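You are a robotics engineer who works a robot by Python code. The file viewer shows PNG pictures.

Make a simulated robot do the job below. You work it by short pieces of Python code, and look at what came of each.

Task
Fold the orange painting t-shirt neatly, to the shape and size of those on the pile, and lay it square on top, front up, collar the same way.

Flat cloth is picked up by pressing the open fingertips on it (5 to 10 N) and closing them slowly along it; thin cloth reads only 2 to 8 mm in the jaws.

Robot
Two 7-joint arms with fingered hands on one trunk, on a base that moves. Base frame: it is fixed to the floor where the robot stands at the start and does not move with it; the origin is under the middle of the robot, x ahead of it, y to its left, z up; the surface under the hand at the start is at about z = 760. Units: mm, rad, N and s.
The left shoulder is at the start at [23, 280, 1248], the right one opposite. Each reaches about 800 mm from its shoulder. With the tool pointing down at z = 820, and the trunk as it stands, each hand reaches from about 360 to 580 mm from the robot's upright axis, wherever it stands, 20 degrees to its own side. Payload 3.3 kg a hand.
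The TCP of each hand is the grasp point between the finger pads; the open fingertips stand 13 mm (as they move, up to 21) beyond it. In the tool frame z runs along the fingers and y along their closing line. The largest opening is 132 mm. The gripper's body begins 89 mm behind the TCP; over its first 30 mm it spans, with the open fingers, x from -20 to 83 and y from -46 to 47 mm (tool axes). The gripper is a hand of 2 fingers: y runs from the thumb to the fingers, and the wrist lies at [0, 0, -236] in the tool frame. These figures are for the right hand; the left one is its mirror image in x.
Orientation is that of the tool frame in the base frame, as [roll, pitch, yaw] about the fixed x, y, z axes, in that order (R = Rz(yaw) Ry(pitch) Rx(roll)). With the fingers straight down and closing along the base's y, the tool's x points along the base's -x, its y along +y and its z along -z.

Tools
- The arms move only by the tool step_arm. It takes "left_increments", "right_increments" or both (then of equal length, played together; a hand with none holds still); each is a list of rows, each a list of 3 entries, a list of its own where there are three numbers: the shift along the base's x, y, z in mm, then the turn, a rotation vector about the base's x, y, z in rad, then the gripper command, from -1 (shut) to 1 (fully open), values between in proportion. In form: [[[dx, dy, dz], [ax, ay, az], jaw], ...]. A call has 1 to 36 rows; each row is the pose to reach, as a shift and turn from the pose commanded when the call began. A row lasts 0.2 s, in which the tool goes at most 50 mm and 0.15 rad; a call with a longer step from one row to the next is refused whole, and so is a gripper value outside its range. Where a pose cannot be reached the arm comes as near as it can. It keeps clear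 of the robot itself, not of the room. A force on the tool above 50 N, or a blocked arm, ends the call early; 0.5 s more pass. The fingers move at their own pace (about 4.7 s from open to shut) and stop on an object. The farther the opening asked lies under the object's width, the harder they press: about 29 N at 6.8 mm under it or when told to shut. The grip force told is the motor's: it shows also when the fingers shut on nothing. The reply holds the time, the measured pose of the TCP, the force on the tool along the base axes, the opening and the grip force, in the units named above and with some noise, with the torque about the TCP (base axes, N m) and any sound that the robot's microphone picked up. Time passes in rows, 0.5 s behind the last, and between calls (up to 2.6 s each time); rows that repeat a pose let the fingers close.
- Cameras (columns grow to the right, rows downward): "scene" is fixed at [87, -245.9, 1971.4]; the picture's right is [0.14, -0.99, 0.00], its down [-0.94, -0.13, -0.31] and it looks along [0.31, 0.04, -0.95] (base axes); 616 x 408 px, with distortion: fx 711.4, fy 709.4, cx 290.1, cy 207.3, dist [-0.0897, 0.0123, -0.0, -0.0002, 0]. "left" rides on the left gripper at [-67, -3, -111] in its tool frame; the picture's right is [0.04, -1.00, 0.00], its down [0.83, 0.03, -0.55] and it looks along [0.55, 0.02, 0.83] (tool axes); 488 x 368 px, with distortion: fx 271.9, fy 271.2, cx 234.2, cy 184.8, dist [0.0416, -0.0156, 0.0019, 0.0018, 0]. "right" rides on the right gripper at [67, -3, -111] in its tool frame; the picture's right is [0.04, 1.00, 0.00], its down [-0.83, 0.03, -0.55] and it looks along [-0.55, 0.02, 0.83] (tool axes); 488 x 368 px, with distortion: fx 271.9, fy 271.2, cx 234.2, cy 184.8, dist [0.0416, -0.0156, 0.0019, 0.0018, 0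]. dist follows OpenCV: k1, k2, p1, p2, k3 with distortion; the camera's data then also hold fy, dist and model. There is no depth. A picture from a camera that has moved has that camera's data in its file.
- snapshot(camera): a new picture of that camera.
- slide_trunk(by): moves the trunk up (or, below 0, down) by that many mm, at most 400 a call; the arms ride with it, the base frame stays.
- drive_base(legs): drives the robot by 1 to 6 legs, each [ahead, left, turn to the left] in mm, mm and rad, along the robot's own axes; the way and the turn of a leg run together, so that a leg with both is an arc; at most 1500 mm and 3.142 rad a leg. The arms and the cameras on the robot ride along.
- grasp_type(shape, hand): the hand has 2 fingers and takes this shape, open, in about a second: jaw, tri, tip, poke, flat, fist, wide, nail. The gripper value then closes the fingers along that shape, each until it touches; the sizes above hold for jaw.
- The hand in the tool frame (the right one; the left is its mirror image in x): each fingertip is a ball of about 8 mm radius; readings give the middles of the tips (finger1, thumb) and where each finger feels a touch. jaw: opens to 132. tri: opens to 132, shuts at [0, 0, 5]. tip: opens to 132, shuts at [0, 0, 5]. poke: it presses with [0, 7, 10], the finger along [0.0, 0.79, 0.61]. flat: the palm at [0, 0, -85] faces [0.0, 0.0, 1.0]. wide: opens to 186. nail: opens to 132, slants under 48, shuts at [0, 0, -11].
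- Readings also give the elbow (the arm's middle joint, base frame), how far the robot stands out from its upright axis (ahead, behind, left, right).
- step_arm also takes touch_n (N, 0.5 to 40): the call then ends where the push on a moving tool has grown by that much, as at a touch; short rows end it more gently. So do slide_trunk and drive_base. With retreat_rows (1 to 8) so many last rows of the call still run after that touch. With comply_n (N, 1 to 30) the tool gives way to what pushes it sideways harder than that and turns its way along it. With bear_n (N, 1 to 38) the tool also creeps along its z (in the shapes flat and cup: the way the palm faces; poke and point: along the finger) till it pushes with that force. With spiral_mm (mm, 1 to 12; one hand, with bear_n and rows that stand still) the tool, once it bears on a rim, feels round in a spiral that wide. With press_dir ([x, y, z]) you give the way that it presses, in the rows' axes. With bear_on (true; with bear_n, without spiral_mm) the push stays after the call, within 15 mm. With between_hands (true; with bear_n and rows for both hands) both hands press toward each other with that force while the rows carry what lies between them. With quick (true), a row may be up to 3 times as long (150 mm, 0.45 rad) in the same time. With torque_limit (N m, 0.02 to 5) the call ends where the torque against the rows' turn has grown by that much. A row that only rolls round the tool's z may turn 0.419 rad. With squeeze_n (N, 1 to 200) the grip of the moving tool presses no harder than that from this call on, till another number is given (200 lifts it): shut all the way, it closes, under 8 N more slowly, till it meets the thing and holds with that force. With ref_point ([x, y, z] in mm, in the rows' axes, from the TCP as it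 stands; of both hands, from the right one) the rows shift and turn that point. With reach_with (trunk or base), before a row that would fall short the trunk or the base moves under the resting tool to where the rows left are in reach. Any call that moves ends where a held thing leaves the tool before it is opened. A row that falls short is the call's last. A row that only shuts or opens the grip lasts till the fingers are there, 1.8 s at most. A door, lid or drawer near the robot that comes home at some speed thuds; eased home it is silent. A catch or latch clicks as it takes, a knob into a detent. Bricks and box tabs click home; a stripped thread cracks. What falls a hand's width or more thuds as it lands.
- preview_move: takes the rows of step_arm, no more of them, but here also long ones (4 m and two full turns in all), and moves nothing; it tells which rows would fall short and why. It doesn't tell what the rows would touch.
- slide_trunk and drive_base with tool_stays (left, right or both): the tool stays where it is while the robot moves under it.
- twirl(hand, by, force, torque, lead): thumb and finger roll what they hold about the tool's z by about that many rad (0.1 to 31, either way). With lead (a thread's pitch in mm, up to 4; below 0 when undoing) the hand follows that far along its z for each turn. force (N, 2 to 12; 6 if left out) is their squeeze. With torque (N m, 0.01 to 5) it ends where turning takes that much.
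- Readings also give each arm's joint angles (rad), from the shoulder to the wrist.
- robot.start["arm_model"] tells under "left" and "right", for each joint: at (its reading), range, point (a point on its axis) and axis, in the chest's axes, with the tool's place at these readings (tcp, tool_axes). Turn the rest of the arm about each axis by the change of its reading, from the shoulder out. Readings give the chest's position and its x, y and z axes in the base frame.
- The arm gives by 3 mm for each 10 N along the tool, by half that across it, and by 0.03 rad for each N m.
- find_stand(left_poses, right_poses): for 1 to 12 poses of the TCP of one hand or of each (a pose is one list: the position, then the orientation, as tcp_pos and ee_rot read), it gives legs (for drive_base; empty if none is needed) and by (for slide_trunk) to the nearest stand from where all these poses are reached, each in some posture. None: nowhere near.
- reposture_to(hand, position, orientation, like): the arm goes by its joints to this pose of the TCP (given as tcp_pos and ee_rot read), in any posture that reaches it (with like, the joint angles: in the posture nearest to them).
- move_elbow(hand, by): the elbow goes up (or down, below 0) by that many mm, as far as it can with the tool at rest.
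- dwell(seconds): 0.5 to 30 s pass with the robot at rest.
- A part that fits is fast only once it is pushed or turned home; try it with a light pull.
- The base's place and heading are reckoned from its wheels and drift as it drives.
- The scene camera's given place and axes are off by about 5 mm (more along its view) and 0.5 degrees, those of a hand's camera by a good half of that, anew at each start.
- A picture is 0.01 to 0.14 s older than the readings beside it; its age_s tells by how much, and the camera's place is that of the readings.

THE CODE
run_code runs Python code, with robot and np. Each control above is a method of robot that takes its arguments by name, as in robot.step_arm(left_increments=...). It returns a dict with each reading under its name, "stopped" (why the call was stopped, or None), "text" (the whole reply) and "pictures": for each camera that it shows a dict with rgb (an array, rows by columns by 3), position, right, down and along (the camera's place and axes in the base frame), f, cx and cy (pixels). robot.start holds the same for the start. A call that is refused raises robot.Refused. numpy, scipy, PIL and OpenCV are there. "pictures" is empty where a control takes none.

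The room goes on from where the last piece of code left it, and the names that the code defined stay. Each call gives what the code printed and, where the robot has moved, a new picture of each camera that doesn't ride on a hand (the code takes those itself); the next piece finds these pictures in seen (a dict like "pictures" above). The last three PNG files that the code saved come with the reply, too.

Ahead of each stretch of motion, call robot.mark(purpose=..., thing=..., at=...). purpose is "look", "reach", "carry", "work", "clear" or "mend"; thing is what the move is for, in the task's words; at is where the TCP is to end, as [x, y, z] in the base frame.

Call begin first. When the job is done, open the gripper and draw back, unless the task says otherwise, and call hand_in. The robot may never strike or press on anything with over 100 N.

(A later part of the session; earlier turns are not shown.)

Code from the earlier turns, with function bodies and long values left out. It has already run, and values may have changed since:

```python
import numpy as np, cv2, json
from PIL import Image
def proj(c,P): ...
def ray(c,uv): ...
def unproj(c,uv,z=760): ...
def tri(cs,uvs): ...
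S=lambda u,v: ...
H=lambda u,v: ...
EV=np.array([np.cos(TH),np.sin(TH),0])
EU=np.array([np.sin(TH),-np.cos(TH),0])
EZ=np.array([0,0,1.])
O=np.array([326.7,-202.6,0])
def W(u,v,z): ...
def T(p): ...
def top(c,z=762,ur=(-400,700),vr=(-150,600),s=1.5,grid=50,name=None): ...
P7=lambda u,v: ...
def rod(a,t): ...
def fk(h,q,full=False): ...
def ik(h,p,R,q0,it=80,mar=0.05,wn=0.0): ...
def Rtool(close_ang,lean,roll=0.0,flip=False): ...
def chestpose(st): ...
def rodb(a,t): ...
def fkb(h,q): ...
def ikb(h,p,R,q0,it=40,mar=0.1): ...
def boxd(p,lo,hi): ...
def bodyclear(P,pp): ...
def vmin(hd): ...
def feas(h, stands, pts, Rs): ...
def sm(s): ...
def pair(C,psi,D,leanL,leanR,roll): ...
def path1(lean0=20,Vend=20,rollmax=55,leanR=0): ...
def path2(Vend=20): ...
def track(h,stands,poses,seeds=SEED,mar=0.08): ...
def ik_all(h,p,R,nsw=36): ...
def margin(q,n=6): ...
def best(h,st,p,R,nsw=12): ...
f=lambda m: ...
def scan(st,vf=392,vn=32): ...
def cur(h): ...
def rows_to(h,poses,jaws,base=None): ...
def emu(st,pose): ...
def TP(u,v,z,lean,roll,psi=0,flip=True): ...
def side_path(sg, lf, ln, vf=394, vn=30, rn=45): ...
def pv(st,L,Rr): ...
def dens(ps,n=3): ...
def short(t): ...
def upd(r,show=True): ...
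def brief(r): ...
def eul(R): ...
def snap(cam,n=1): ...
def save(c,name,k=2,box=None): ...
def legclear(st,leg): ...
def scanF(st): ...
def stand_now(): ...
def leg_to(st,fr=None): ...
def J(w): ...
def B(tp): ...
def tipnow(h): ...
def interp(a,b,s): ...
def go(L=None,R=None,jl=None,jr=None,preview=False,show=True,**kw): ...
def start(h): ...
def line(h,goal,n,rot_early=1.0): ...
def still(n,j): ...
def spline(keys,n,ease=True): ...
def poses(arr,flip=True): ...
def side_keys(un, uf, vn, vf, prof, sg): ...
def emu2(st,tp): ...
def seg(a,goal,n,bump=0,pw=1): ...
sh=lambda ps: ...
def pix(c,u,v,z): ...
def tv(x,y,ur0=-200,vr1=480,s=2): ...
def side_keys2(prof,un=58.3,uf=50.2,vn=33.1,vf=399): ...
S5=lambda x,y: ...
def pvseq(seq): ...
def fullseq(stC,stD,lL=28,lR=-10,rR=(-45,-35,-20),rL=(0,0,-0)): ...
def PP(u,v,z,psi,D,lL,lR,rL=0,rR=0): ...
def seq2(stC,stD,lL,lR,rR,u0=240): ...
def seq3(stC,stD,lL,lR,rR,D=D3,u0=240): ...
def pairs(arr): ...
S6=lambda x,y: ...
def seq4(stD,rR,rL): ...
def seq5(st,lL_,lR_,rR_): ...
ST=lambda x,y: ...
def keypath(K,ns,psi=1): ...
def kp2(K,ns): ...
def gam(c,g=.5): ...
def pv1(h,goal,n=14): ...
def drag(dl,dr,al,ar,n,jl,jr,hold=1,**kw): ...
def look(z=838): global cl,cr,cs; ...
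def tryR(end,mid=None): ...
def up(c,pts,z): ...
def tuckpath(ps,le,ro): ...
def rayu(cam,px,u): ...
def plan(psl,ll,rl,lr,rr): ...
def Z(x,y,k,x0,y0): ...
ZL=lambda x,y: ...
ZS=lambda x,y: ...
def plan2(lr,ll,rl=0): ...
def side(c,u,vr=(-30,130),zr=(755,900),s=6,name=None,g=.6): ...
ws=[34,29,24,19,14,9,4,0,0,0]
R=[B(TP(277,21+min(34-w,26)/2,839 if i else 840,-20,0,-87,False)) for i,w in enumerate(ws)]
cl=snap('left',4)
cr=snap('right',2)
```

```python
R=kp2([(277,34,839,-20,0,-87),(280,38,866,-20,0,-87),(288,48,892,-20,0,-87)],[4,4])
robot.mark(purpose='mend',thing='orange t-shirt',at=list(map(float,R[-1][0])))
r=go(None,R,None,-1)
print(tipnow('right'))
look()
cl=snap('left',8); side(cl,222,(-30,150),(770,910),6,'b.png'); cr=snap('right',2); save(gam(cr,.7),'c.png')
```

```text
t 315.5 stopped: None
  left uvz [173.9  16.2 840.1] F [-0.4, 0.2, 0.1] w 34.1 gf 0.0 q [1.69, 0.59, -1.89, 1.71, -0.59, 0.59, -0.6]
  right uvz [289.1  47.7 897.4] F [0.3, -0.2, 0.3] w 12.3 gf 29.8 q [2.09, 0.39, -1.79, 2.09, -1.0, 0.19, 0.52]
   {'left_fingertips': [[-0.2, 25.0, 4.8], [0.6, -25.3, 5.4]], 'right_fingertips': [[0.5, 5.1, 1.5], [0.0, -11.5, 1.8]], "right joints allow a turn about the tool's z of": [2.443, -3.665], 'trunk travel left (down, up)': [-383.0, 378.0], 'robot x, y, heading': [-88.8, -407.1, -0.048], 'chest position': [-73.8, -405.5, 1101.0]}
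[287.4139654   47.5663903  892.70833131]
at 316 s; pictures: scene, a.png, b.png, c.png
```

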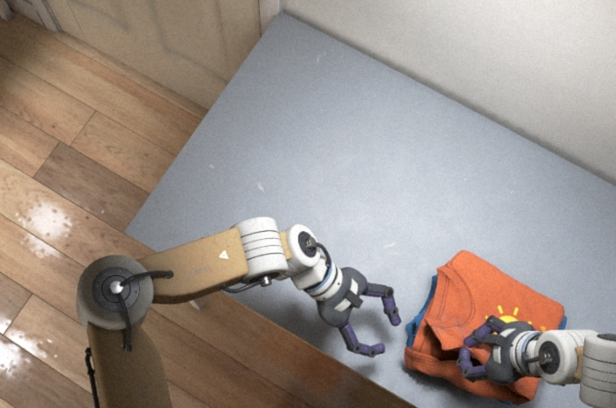

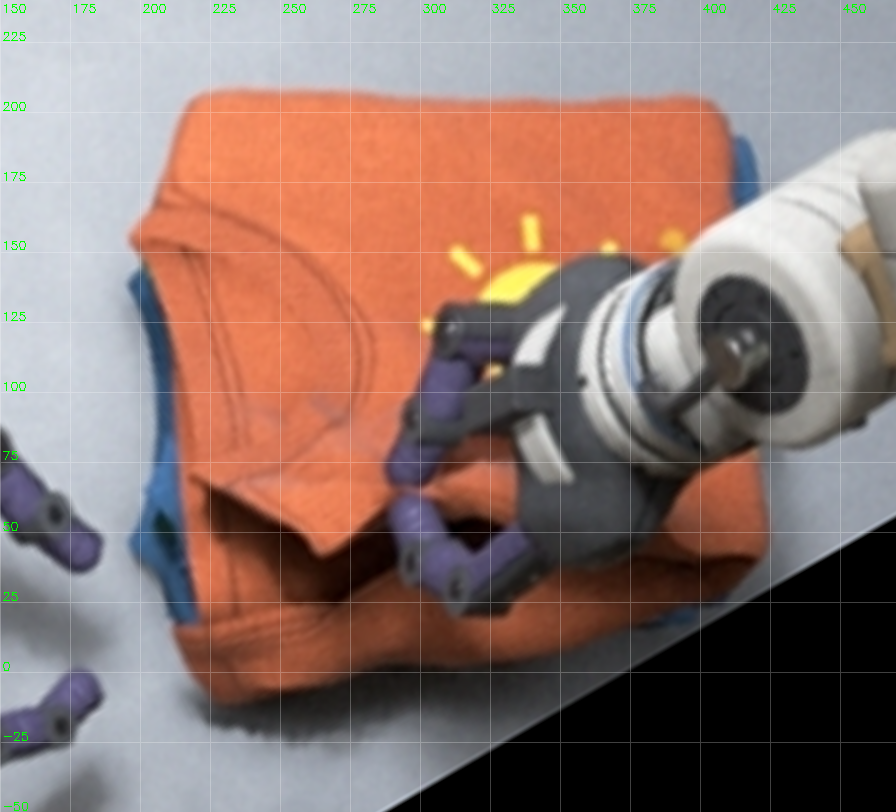

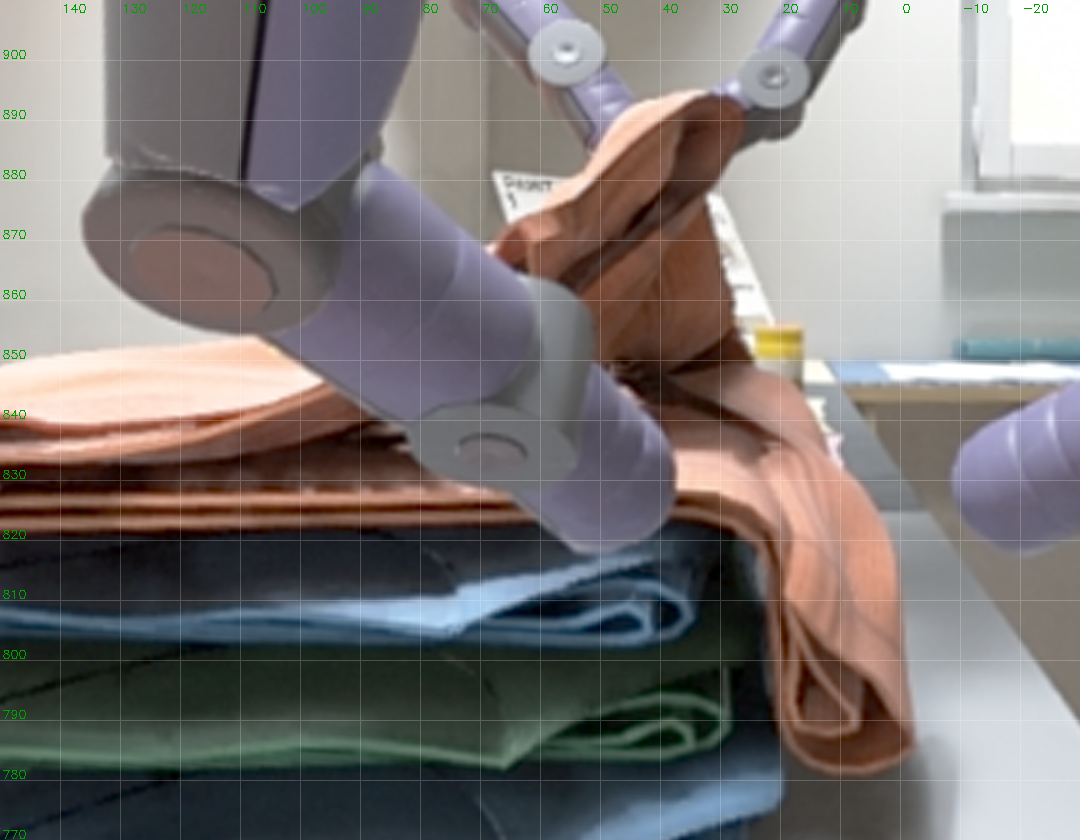

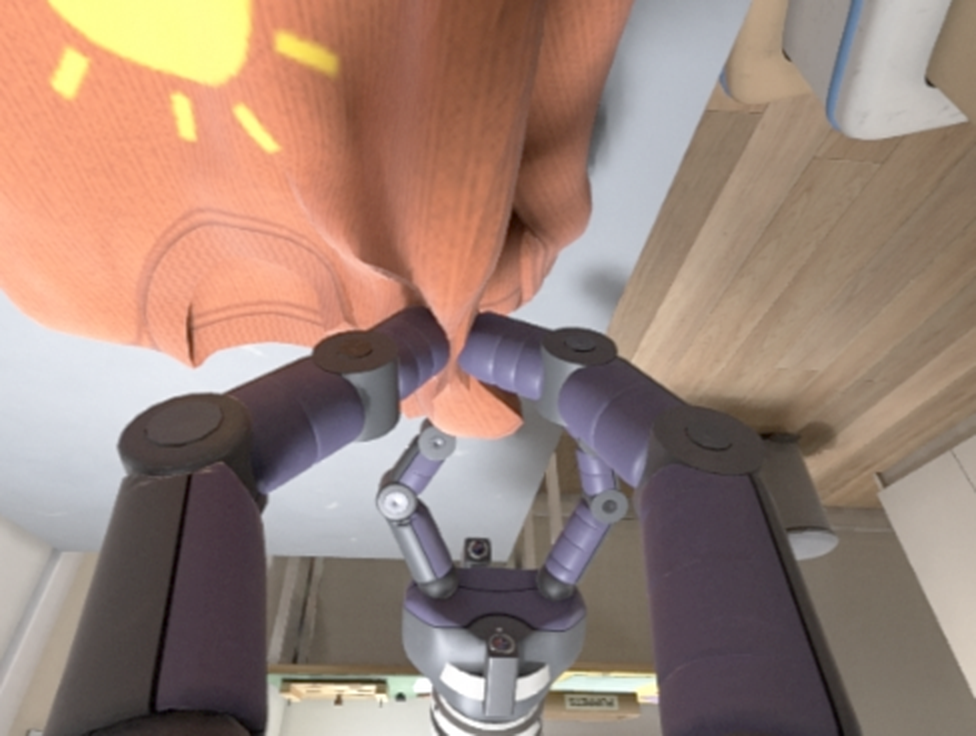

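```python
tl=tipnow('left'); tr=tipnow('right')
def plan3(ps,le):
    L=kp2([(*tl,50,0,-90),(195,-14,824,(50+le)/2,0,(ps-90)/2),(240,-24,808,le,0,ps)],[6,6])
    R=kp2([(288,48,892,-20,0,-87),(296,60,905,-20,0,-87)],[6]); R=R+[R[-1]]*6
    L2=L+kp2([(240,-24,808,le,0,ps),(243,5,820,le,0,ps),(240,30,839,le,0,ps),(232,85,839,le,0,ps)],[2,2,3])
    return L,R,go(L2,R+[R[-1]]*7,-1,-1,preview=True)
for a in[(-45,45),(-55,45),(-45,35),(-60,50)]:
    print(a,plan3(*a)[2][:300])
```

```text
(-45, 45) every row is in reach
(-55, 45) every row is in reach
(-45, 35) every row is in reach
(-60, 50) every row is in reach
at 316 s; pictures: scene
```

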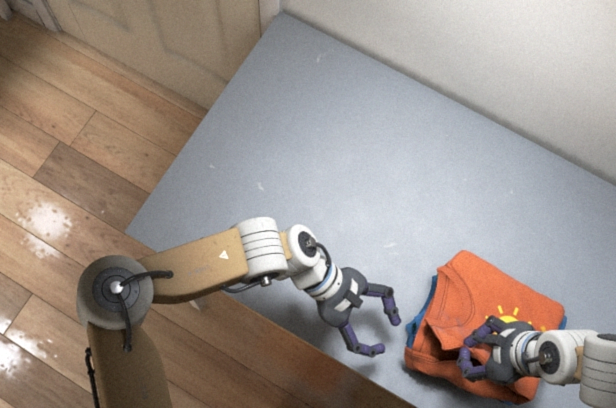

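```python
L,R,t=plan3(-45,45)
robot.mark(purpose='mend',thing='orange t-shirt',at=list(map(float,L[-1][0])))
r=go(L,R,-1,-1)
print(tipnow('left'),tipnow('right'))
look()
cl=snap('left',3); save(gam(cl,.6),'b.png'); cr=snap('right',2); save(gam(cr,.7),'c.png')
```

```text
t 318.4 stopped: None
  left uvz [237.7 -26.4 810.9] F [-0.4, 0.3, 0.0] w 0.0 gf 3.2 q [1.57, 0.48, -1.88, 2.39, -0.63, -0.74, 0.36]
  right uvz [297.7  59.6 910.4] F [0.0, -0.2, 0.4] w 12.3 gf 28.6 q [2.14, 0.42, -1.81, 2.07, -0.99, 0.24, 0.47]
   {'left_fingertips': [[0.7, 7.3, 5.6], [-0.4, -7.1, 3.6]], 'right_fingertips': [[0.5, 5.1, 1.5], [0.0, -11.5, 1.8]], "left joints allow a turn about the tool's z of": [3.316, -2.618], "right joints allow a turn about the tool's z of": [2.618, -3.491], 'trunk travel left (down, up)': [-383.0, 378.0], 'robot x, y, heading': [-88.8, -407.0, -0.048], 'chest position': [-74.3, -406.2, 1102.0]}
[240.172222   -23.89734163 807.33509914] [295.93252856  59.5235673  905.70833131]
at 318 s; pictures: scene, a.png, b.png, c.png
```

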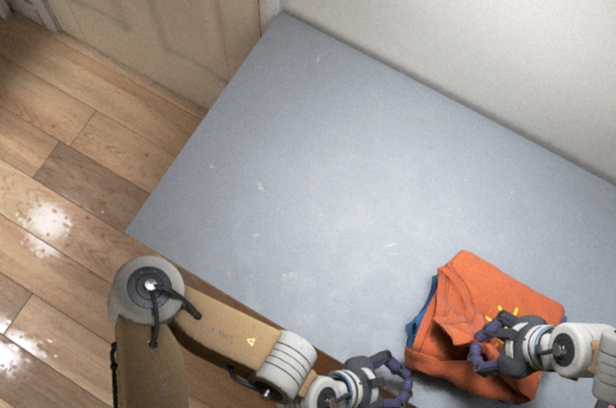

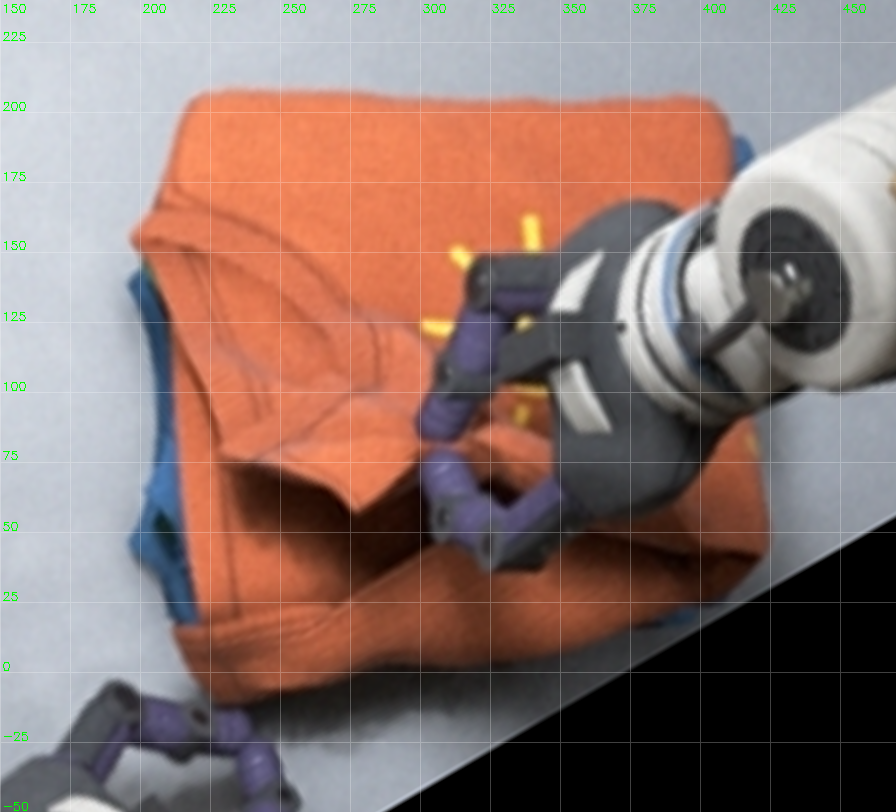

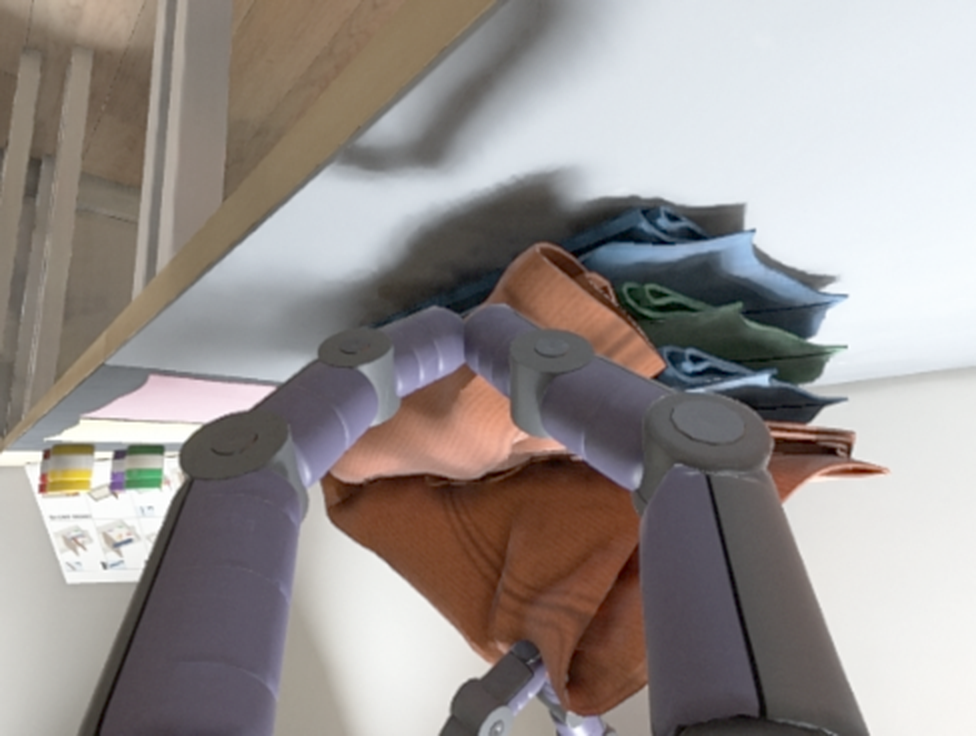

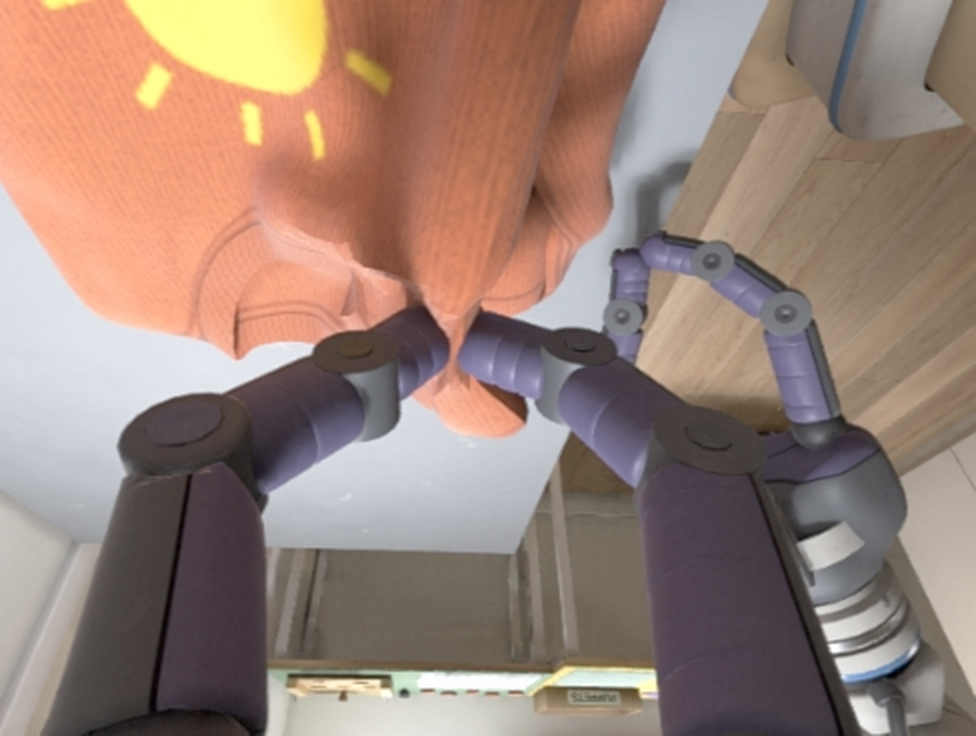

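```python
L=kp2([(240,-24,808,45,0,-45),(247,-8,808,45,0,-45),(249,2,819,45,0,-45),(249,8.5,832,45,0,-45),(248,21,837.5,45,0,-45),(246,36,837.5,45,0,-45)],[3,3,3,3,4])
robot.mark(purpose='mend',thing='orange t-shirt',at=list(map(float,L[-1][0])))
r=go(L,None,-1,None)
print(tipnow('left'),r.get('left_touch'))
look()
cl=snap('left',3); save(gam(cl,.6),'b.png'); cr=snap('right',2); save(gam(cr,.7),'c.png')
```

```text
t 322.1 stopped: None
  left uvz [243.3  33.5 840.3] F [-0.6, 0.3, 0.3] w 0.0 gf 29.5 q [1.68, 0.41, -1.82, 2.2, -0.66, -0.51, 0.41]
  right uvz [297.6  59.5 910.5] F [0.0, -0.1, 0.5] w 12.3 gf 28.6 q [2.14, 0.42, -1.81, 2.07, -0.99, 0.25, 0.48]
   {'left_fingertips': [[0.6, 4.6, 4.1], [0.3, -4.5, 3.4]], 'right_fingertips': [[0.5, 5.1, 1.5], [0.0, -11.5, 1.8]], "left joints allow a turn about the tool's z of": [3.491, -2.618], 'trunk travel left (down, up)': [-383.0, 378.0], 'robot x, y, heading': [-88.8, -407.1, -0.048], 'chest position': [-74.1, -405.9, 1101.3]}
[245.8003759   36.01768184 836.73518179] None
at 322 s; pictures: scene, a.png, b.png, c.png
```

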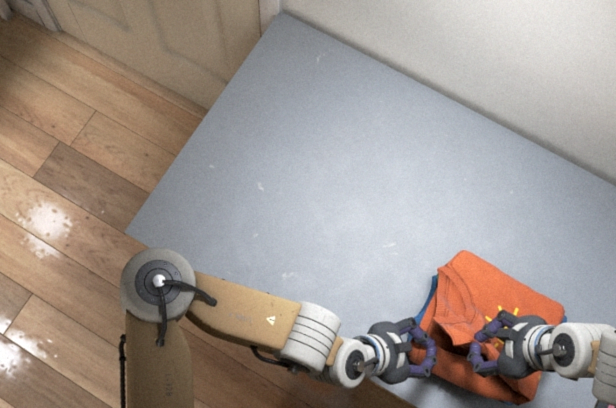

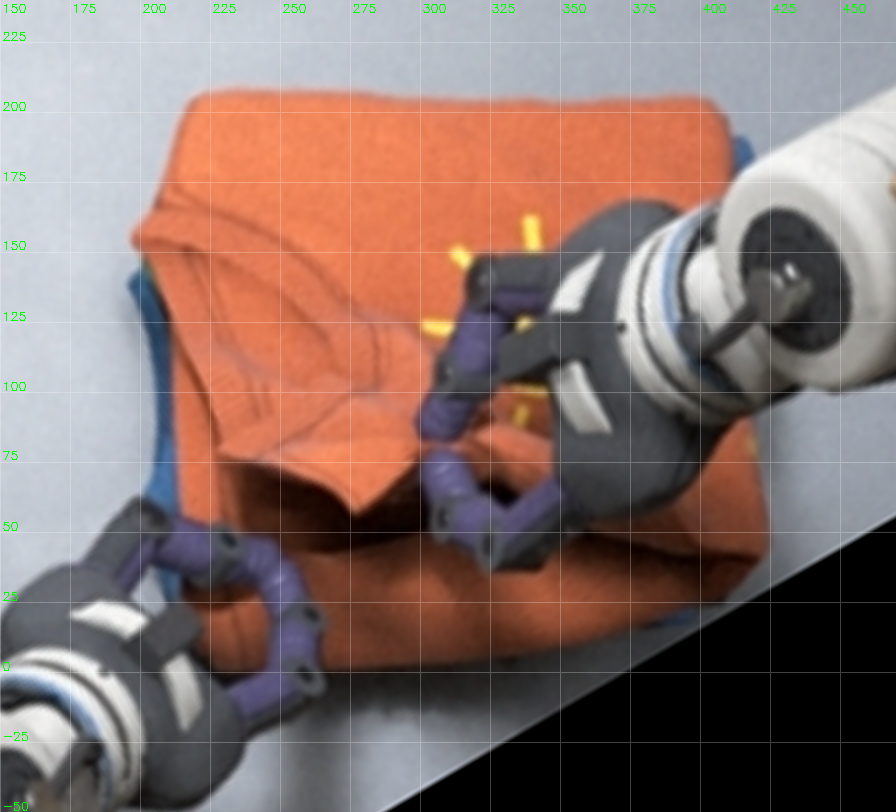

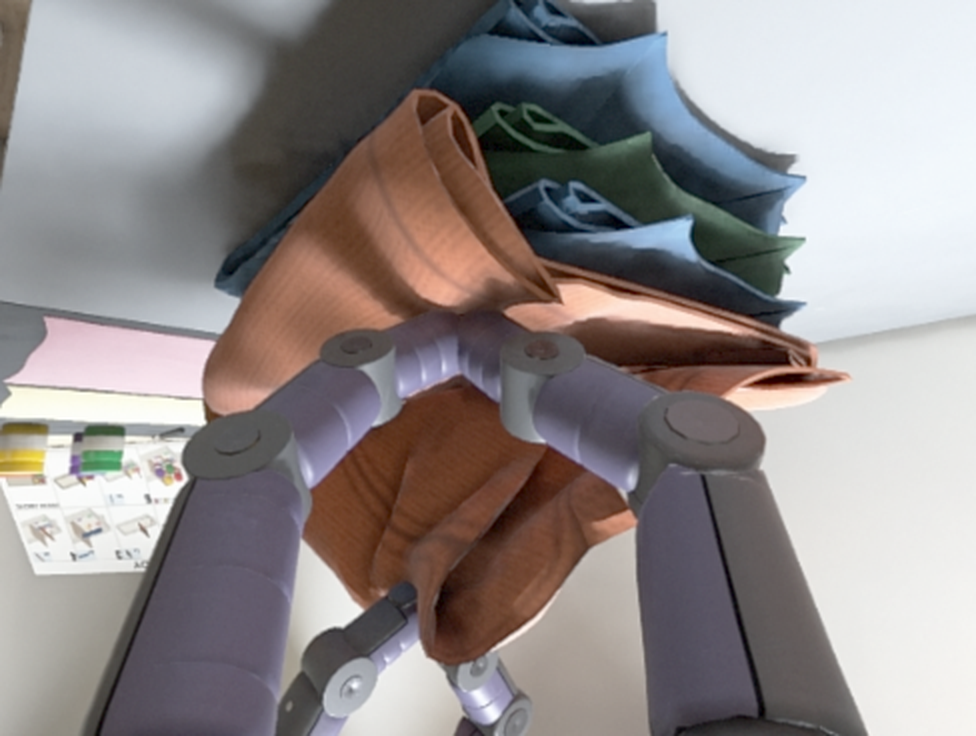

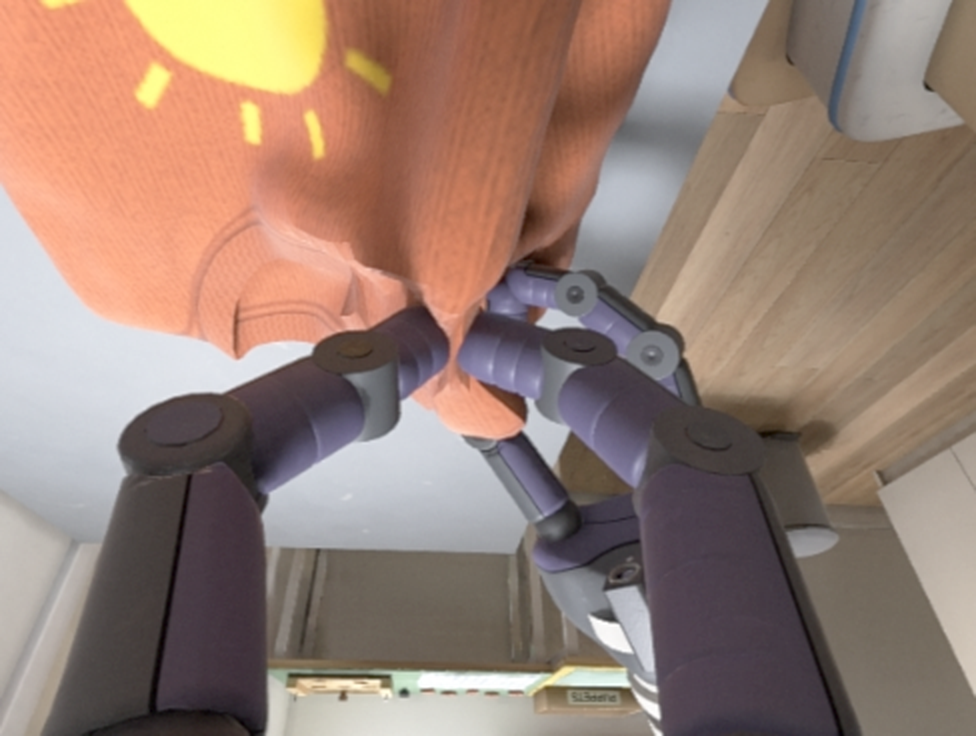

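```python
L=kp2([(246,36,837.5,45,0,-45),(246,37,836.2,45,0,-45),(242,60,836.2,45,0,-45)],[1,7])
robot.mark(purpose='mend',thing='orange t-shirt',at=list(map(float,L[-1][0])))
r=go(L,None,-1,None)
print(tipnow('left'),r.get('left_touch'))
look()
cl=snap('left',3); save(gam(cl,.6),'b.png'); cr=snap('right',2); save(gam(cr,.7),'c.png')
```

```text
t 324.0 stopped: None
  left uvz [239.9  57.3 838.8] F [-1.1, 0.3, 0.7] w 0.0 gf 28.4 q [1.67, 0.4, -1.8, 2.1, -0.65, -0.44, 0.34]
  right uvz [297.6  59.6 910.4] F [0.1, -0.2, 0.6] w 12.3 gf 29.3 q [2.14, 0.42, -1.81, 2.07, -0.99, 0.25, 0.48]
   {'left_fingertips': [[0.6, 4.6, 4.1], [0.3, -4.5, 3.4]], 'right_fingertips': [[0.5, 5.1, 1.5], [0.0, -11.5, 1.8]], "left joints allow a turn about the tool's z of": [3.491, -2.793], 'trunk travel left (down, up)': [-383.0, 378.0], 'robot x, y, heading': [-88.8, -407.1, -0.048], 'chest position': [-74.1, -406.0, 1101.3]}
[242.39193123  59.76283934 835.23518179] None
at 324 s; pictures: scene, a.png, b.png, c.png
```

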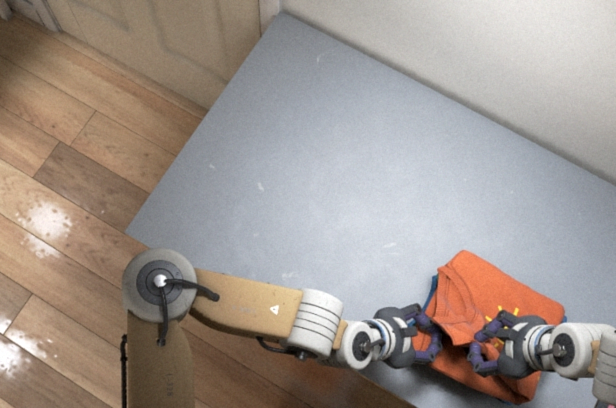

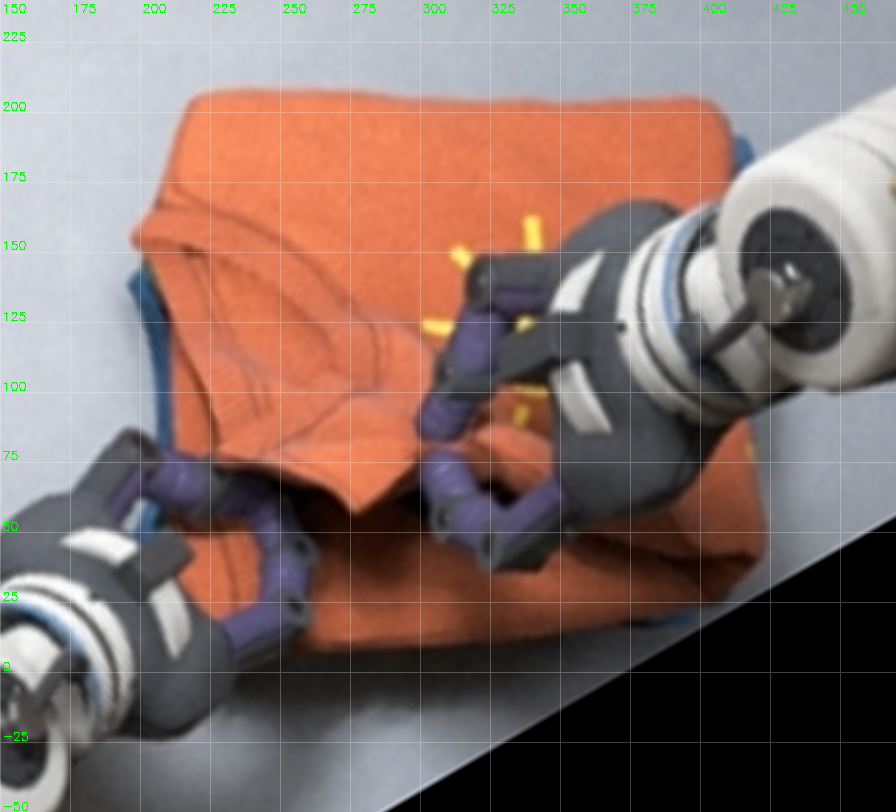

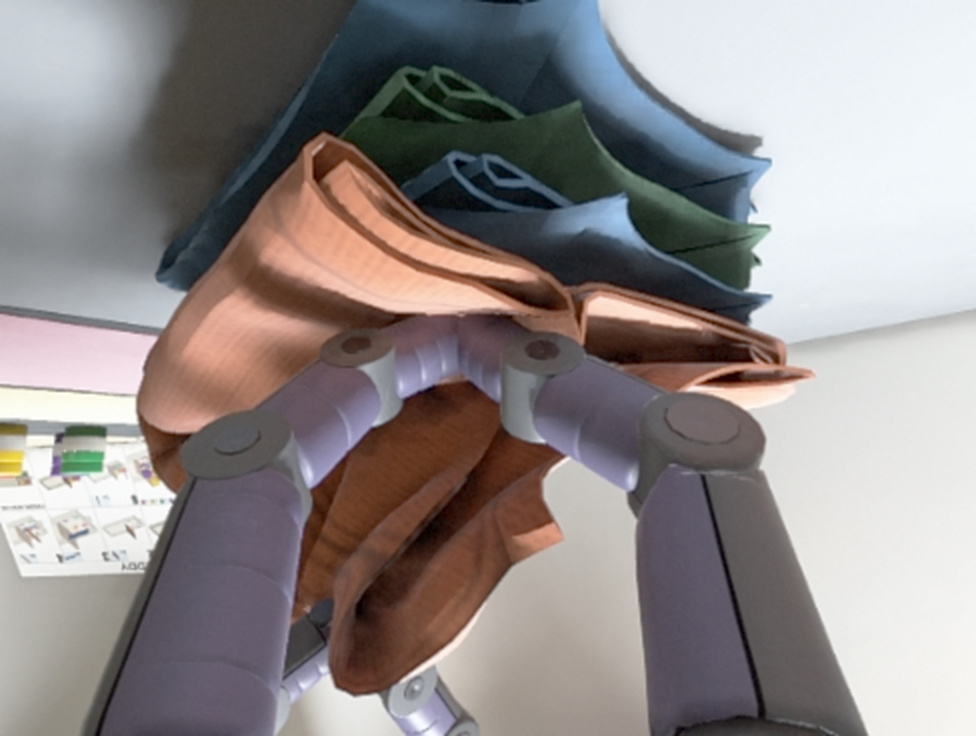

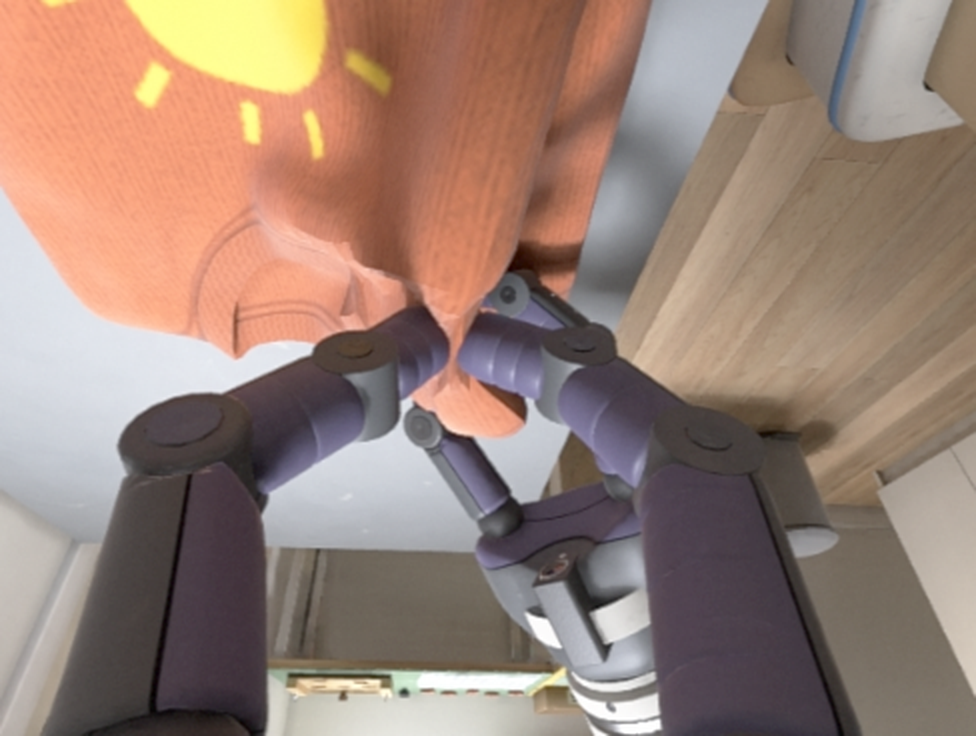

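```python
cl=snap('left',8); side(cl,214,(-10,150),(780,880),7,'b.png'); save(gam(cl,.6),'c.png',6,(190,110,370,220)); print(T(cl['position']))
```

```text
[148.71289166 -29.01940478 870.9       ]
at 324 s; pictures: b.png, c.png
```

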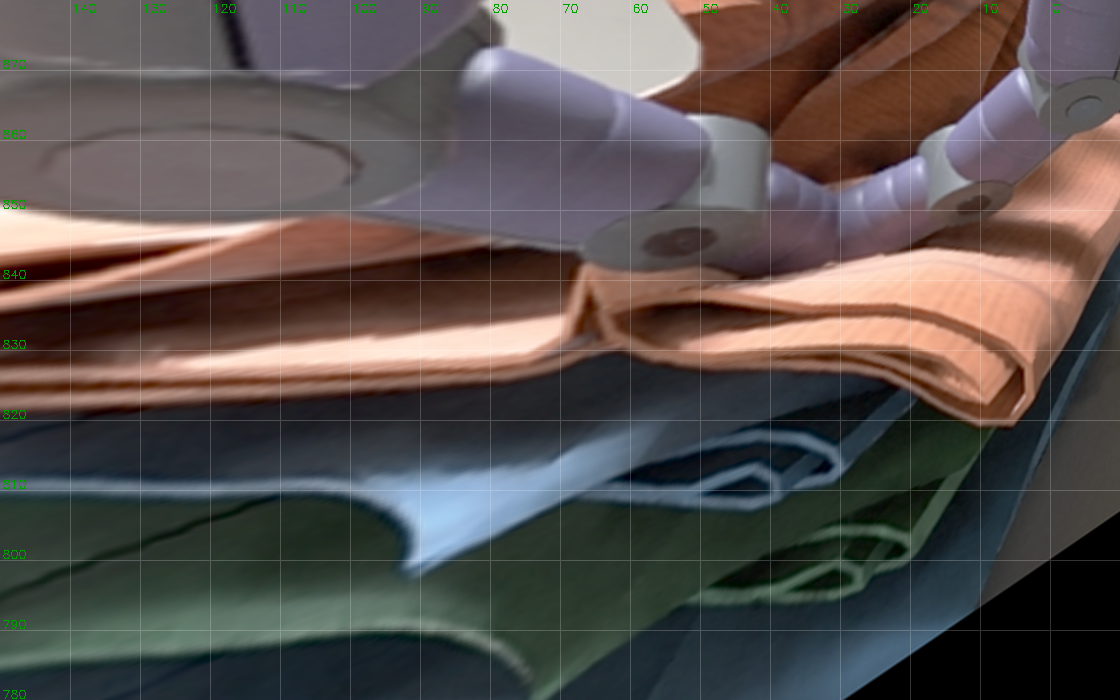

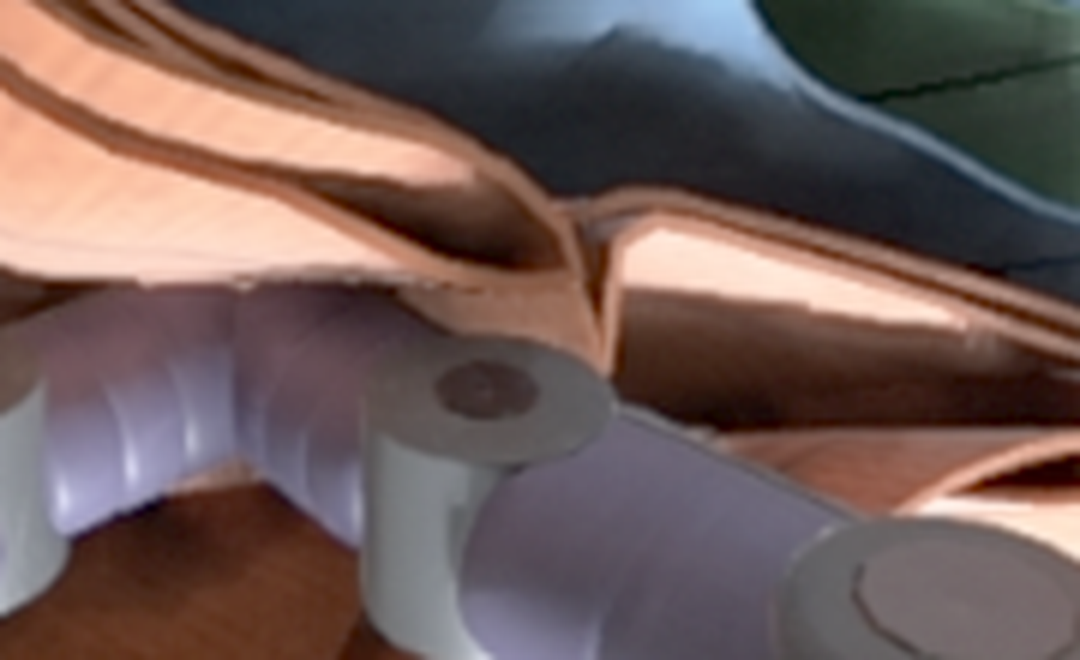

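```python
L=kp2([(242,60,836.2,45,0,-45),(242,83,836.6,45,0,-45)],[8])
robot.mark(purpose='mend',thing='orange t-shirt',at=list(map(float,L[-1][0])))
r=go(L,None,-1,None)
print(tipnow('left'),r.get('left_touch'))
look()
cl=snap('left',5); side(cl,220,(-10,150),(780,880),7,'b.png'); save(gam(cl,.6),'c.png')
```

```text
t 326.0 stopped: None
  left uvz [239.7  80.5 839.1] F [-0.9, 0.5, 0.9] w 0.0 gf 28.7 q [1.66, 0.38, -1.79, 2.0, -0.64, -0.38, 0.3]
  right uvz [297.6  59.6 910.5] F [0.0, -0.3, 0.5] w 12.3 gf 29.1 q [2.14, 0.42, -1.81, 2.07, -0.99, 0.25, 0.48]
   {'left_fingertips': [[0.6, 4.6, 4.1], [0.3, -4.5, 3.4]], 'right_fingertips': [[0.5, 5.1, 1.5], [0.0, -11.5, 1.8]], "left joints allow a turn about the tool's z of": [3.491, -2.793], 'trunk travel left (down, up)': [-383.0, 378.0], 'robot x, y, heading': [-88.8, -407.1, -0.048], 'chest position': [-74.1, -406.0, 1101.3]}
[242.13922762  82.98550466 835.53509914] None
at 326 s; pictures: scene, a.png, b.png, c.png
```

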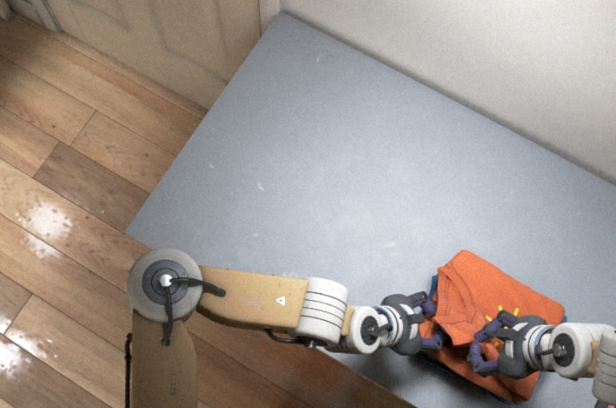

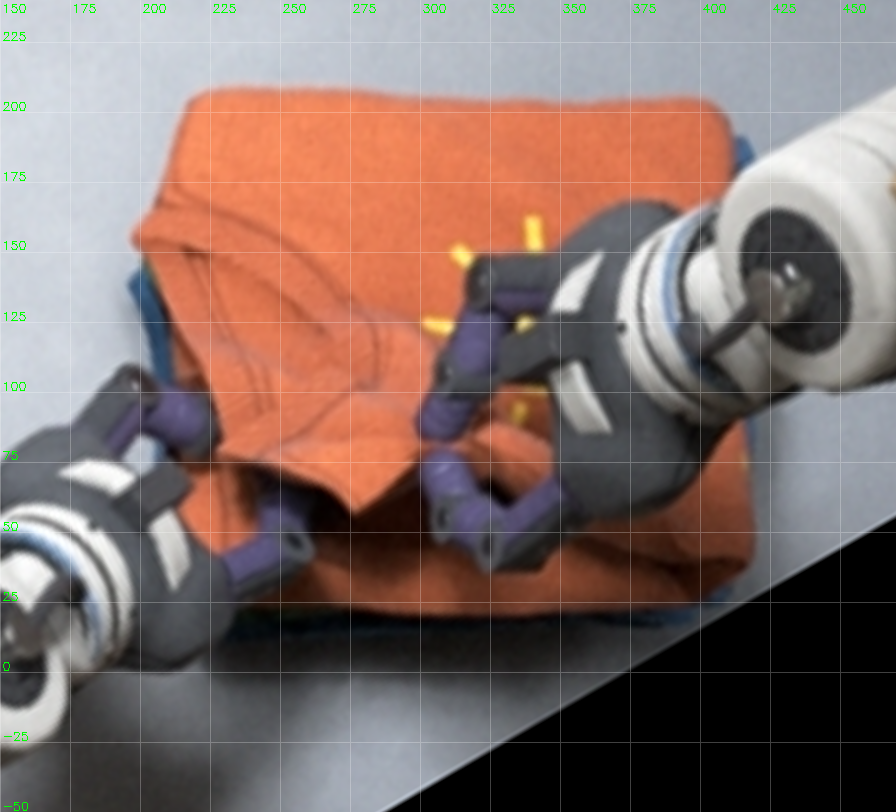

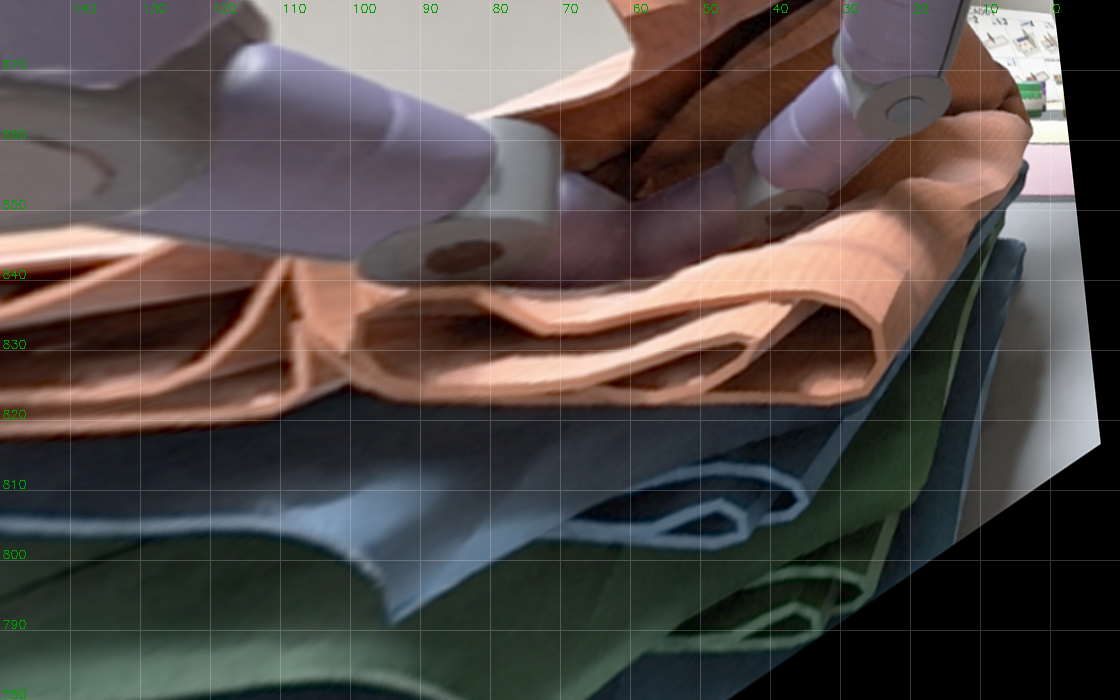

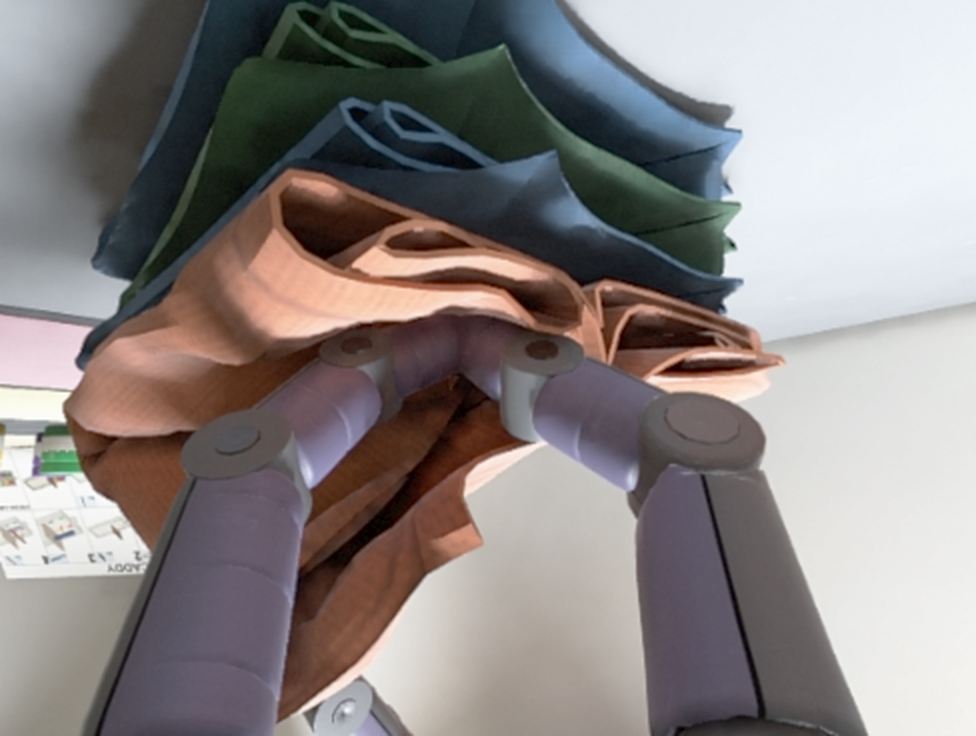

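```python
L=kp2([(242,83,836.6,45,0,-45),(241,83,843,45,0,-45),(205,72,848,45,0,-50),(160,70,855,45,0,-85)],[3,5,7])
jl=[-1]*8+[J(70)]*7
t=go(L,None,jl,None,preview=True); print(t)
if 'fall short' not in t:
    robot.mark(purpose='clear',thing='orange t-shirt',at=list(map(float,L[-1][0])))
    r=go(L,None,jl,None)
    look()
    cl=snap('left',5); side(cl,220,(-10,230),(770,910),4.5,'b.png'); cr=snap('right',2); save(gam(cr,.7),'c.png')
```

```text
every row is in reach
t 329.5 stopped: None
  left uvz [156.3  69.3 857.6] F [-0.6, 0.2, 0.0] w 69.2 gf 0.0 q [1.78, 0.49, -1.91, 1.53, -0.65, 0.64, -0.54]
  right uvz [297.4  59.5 910.4] F [0.2, -0.1, 0.4] w 12.3 gf 29.1 q [2.14, 0.42, -1.81, 2.07, -0.99, 0.25, 0.48]
   {'left_fingertips': [[-0.2, 43.0, 4.6], [0.2, -42.7, 4.5]], 'right_fingertips': [[0.5, 5.1, 1.5], [0.0, -11.5, 1.8]], "left joints allow a turn about the tool's z of": [2.793, -3.84], 'trunk travel left (down, up)': [-383.0, 378.0], 'robot x, y, heading': [-88.8, -407.1, -0.048], 'chest position': [-73.5, -405.8, 1101.0]}
at 329 s; pictures: scene, a.png, b.png, c.png
```

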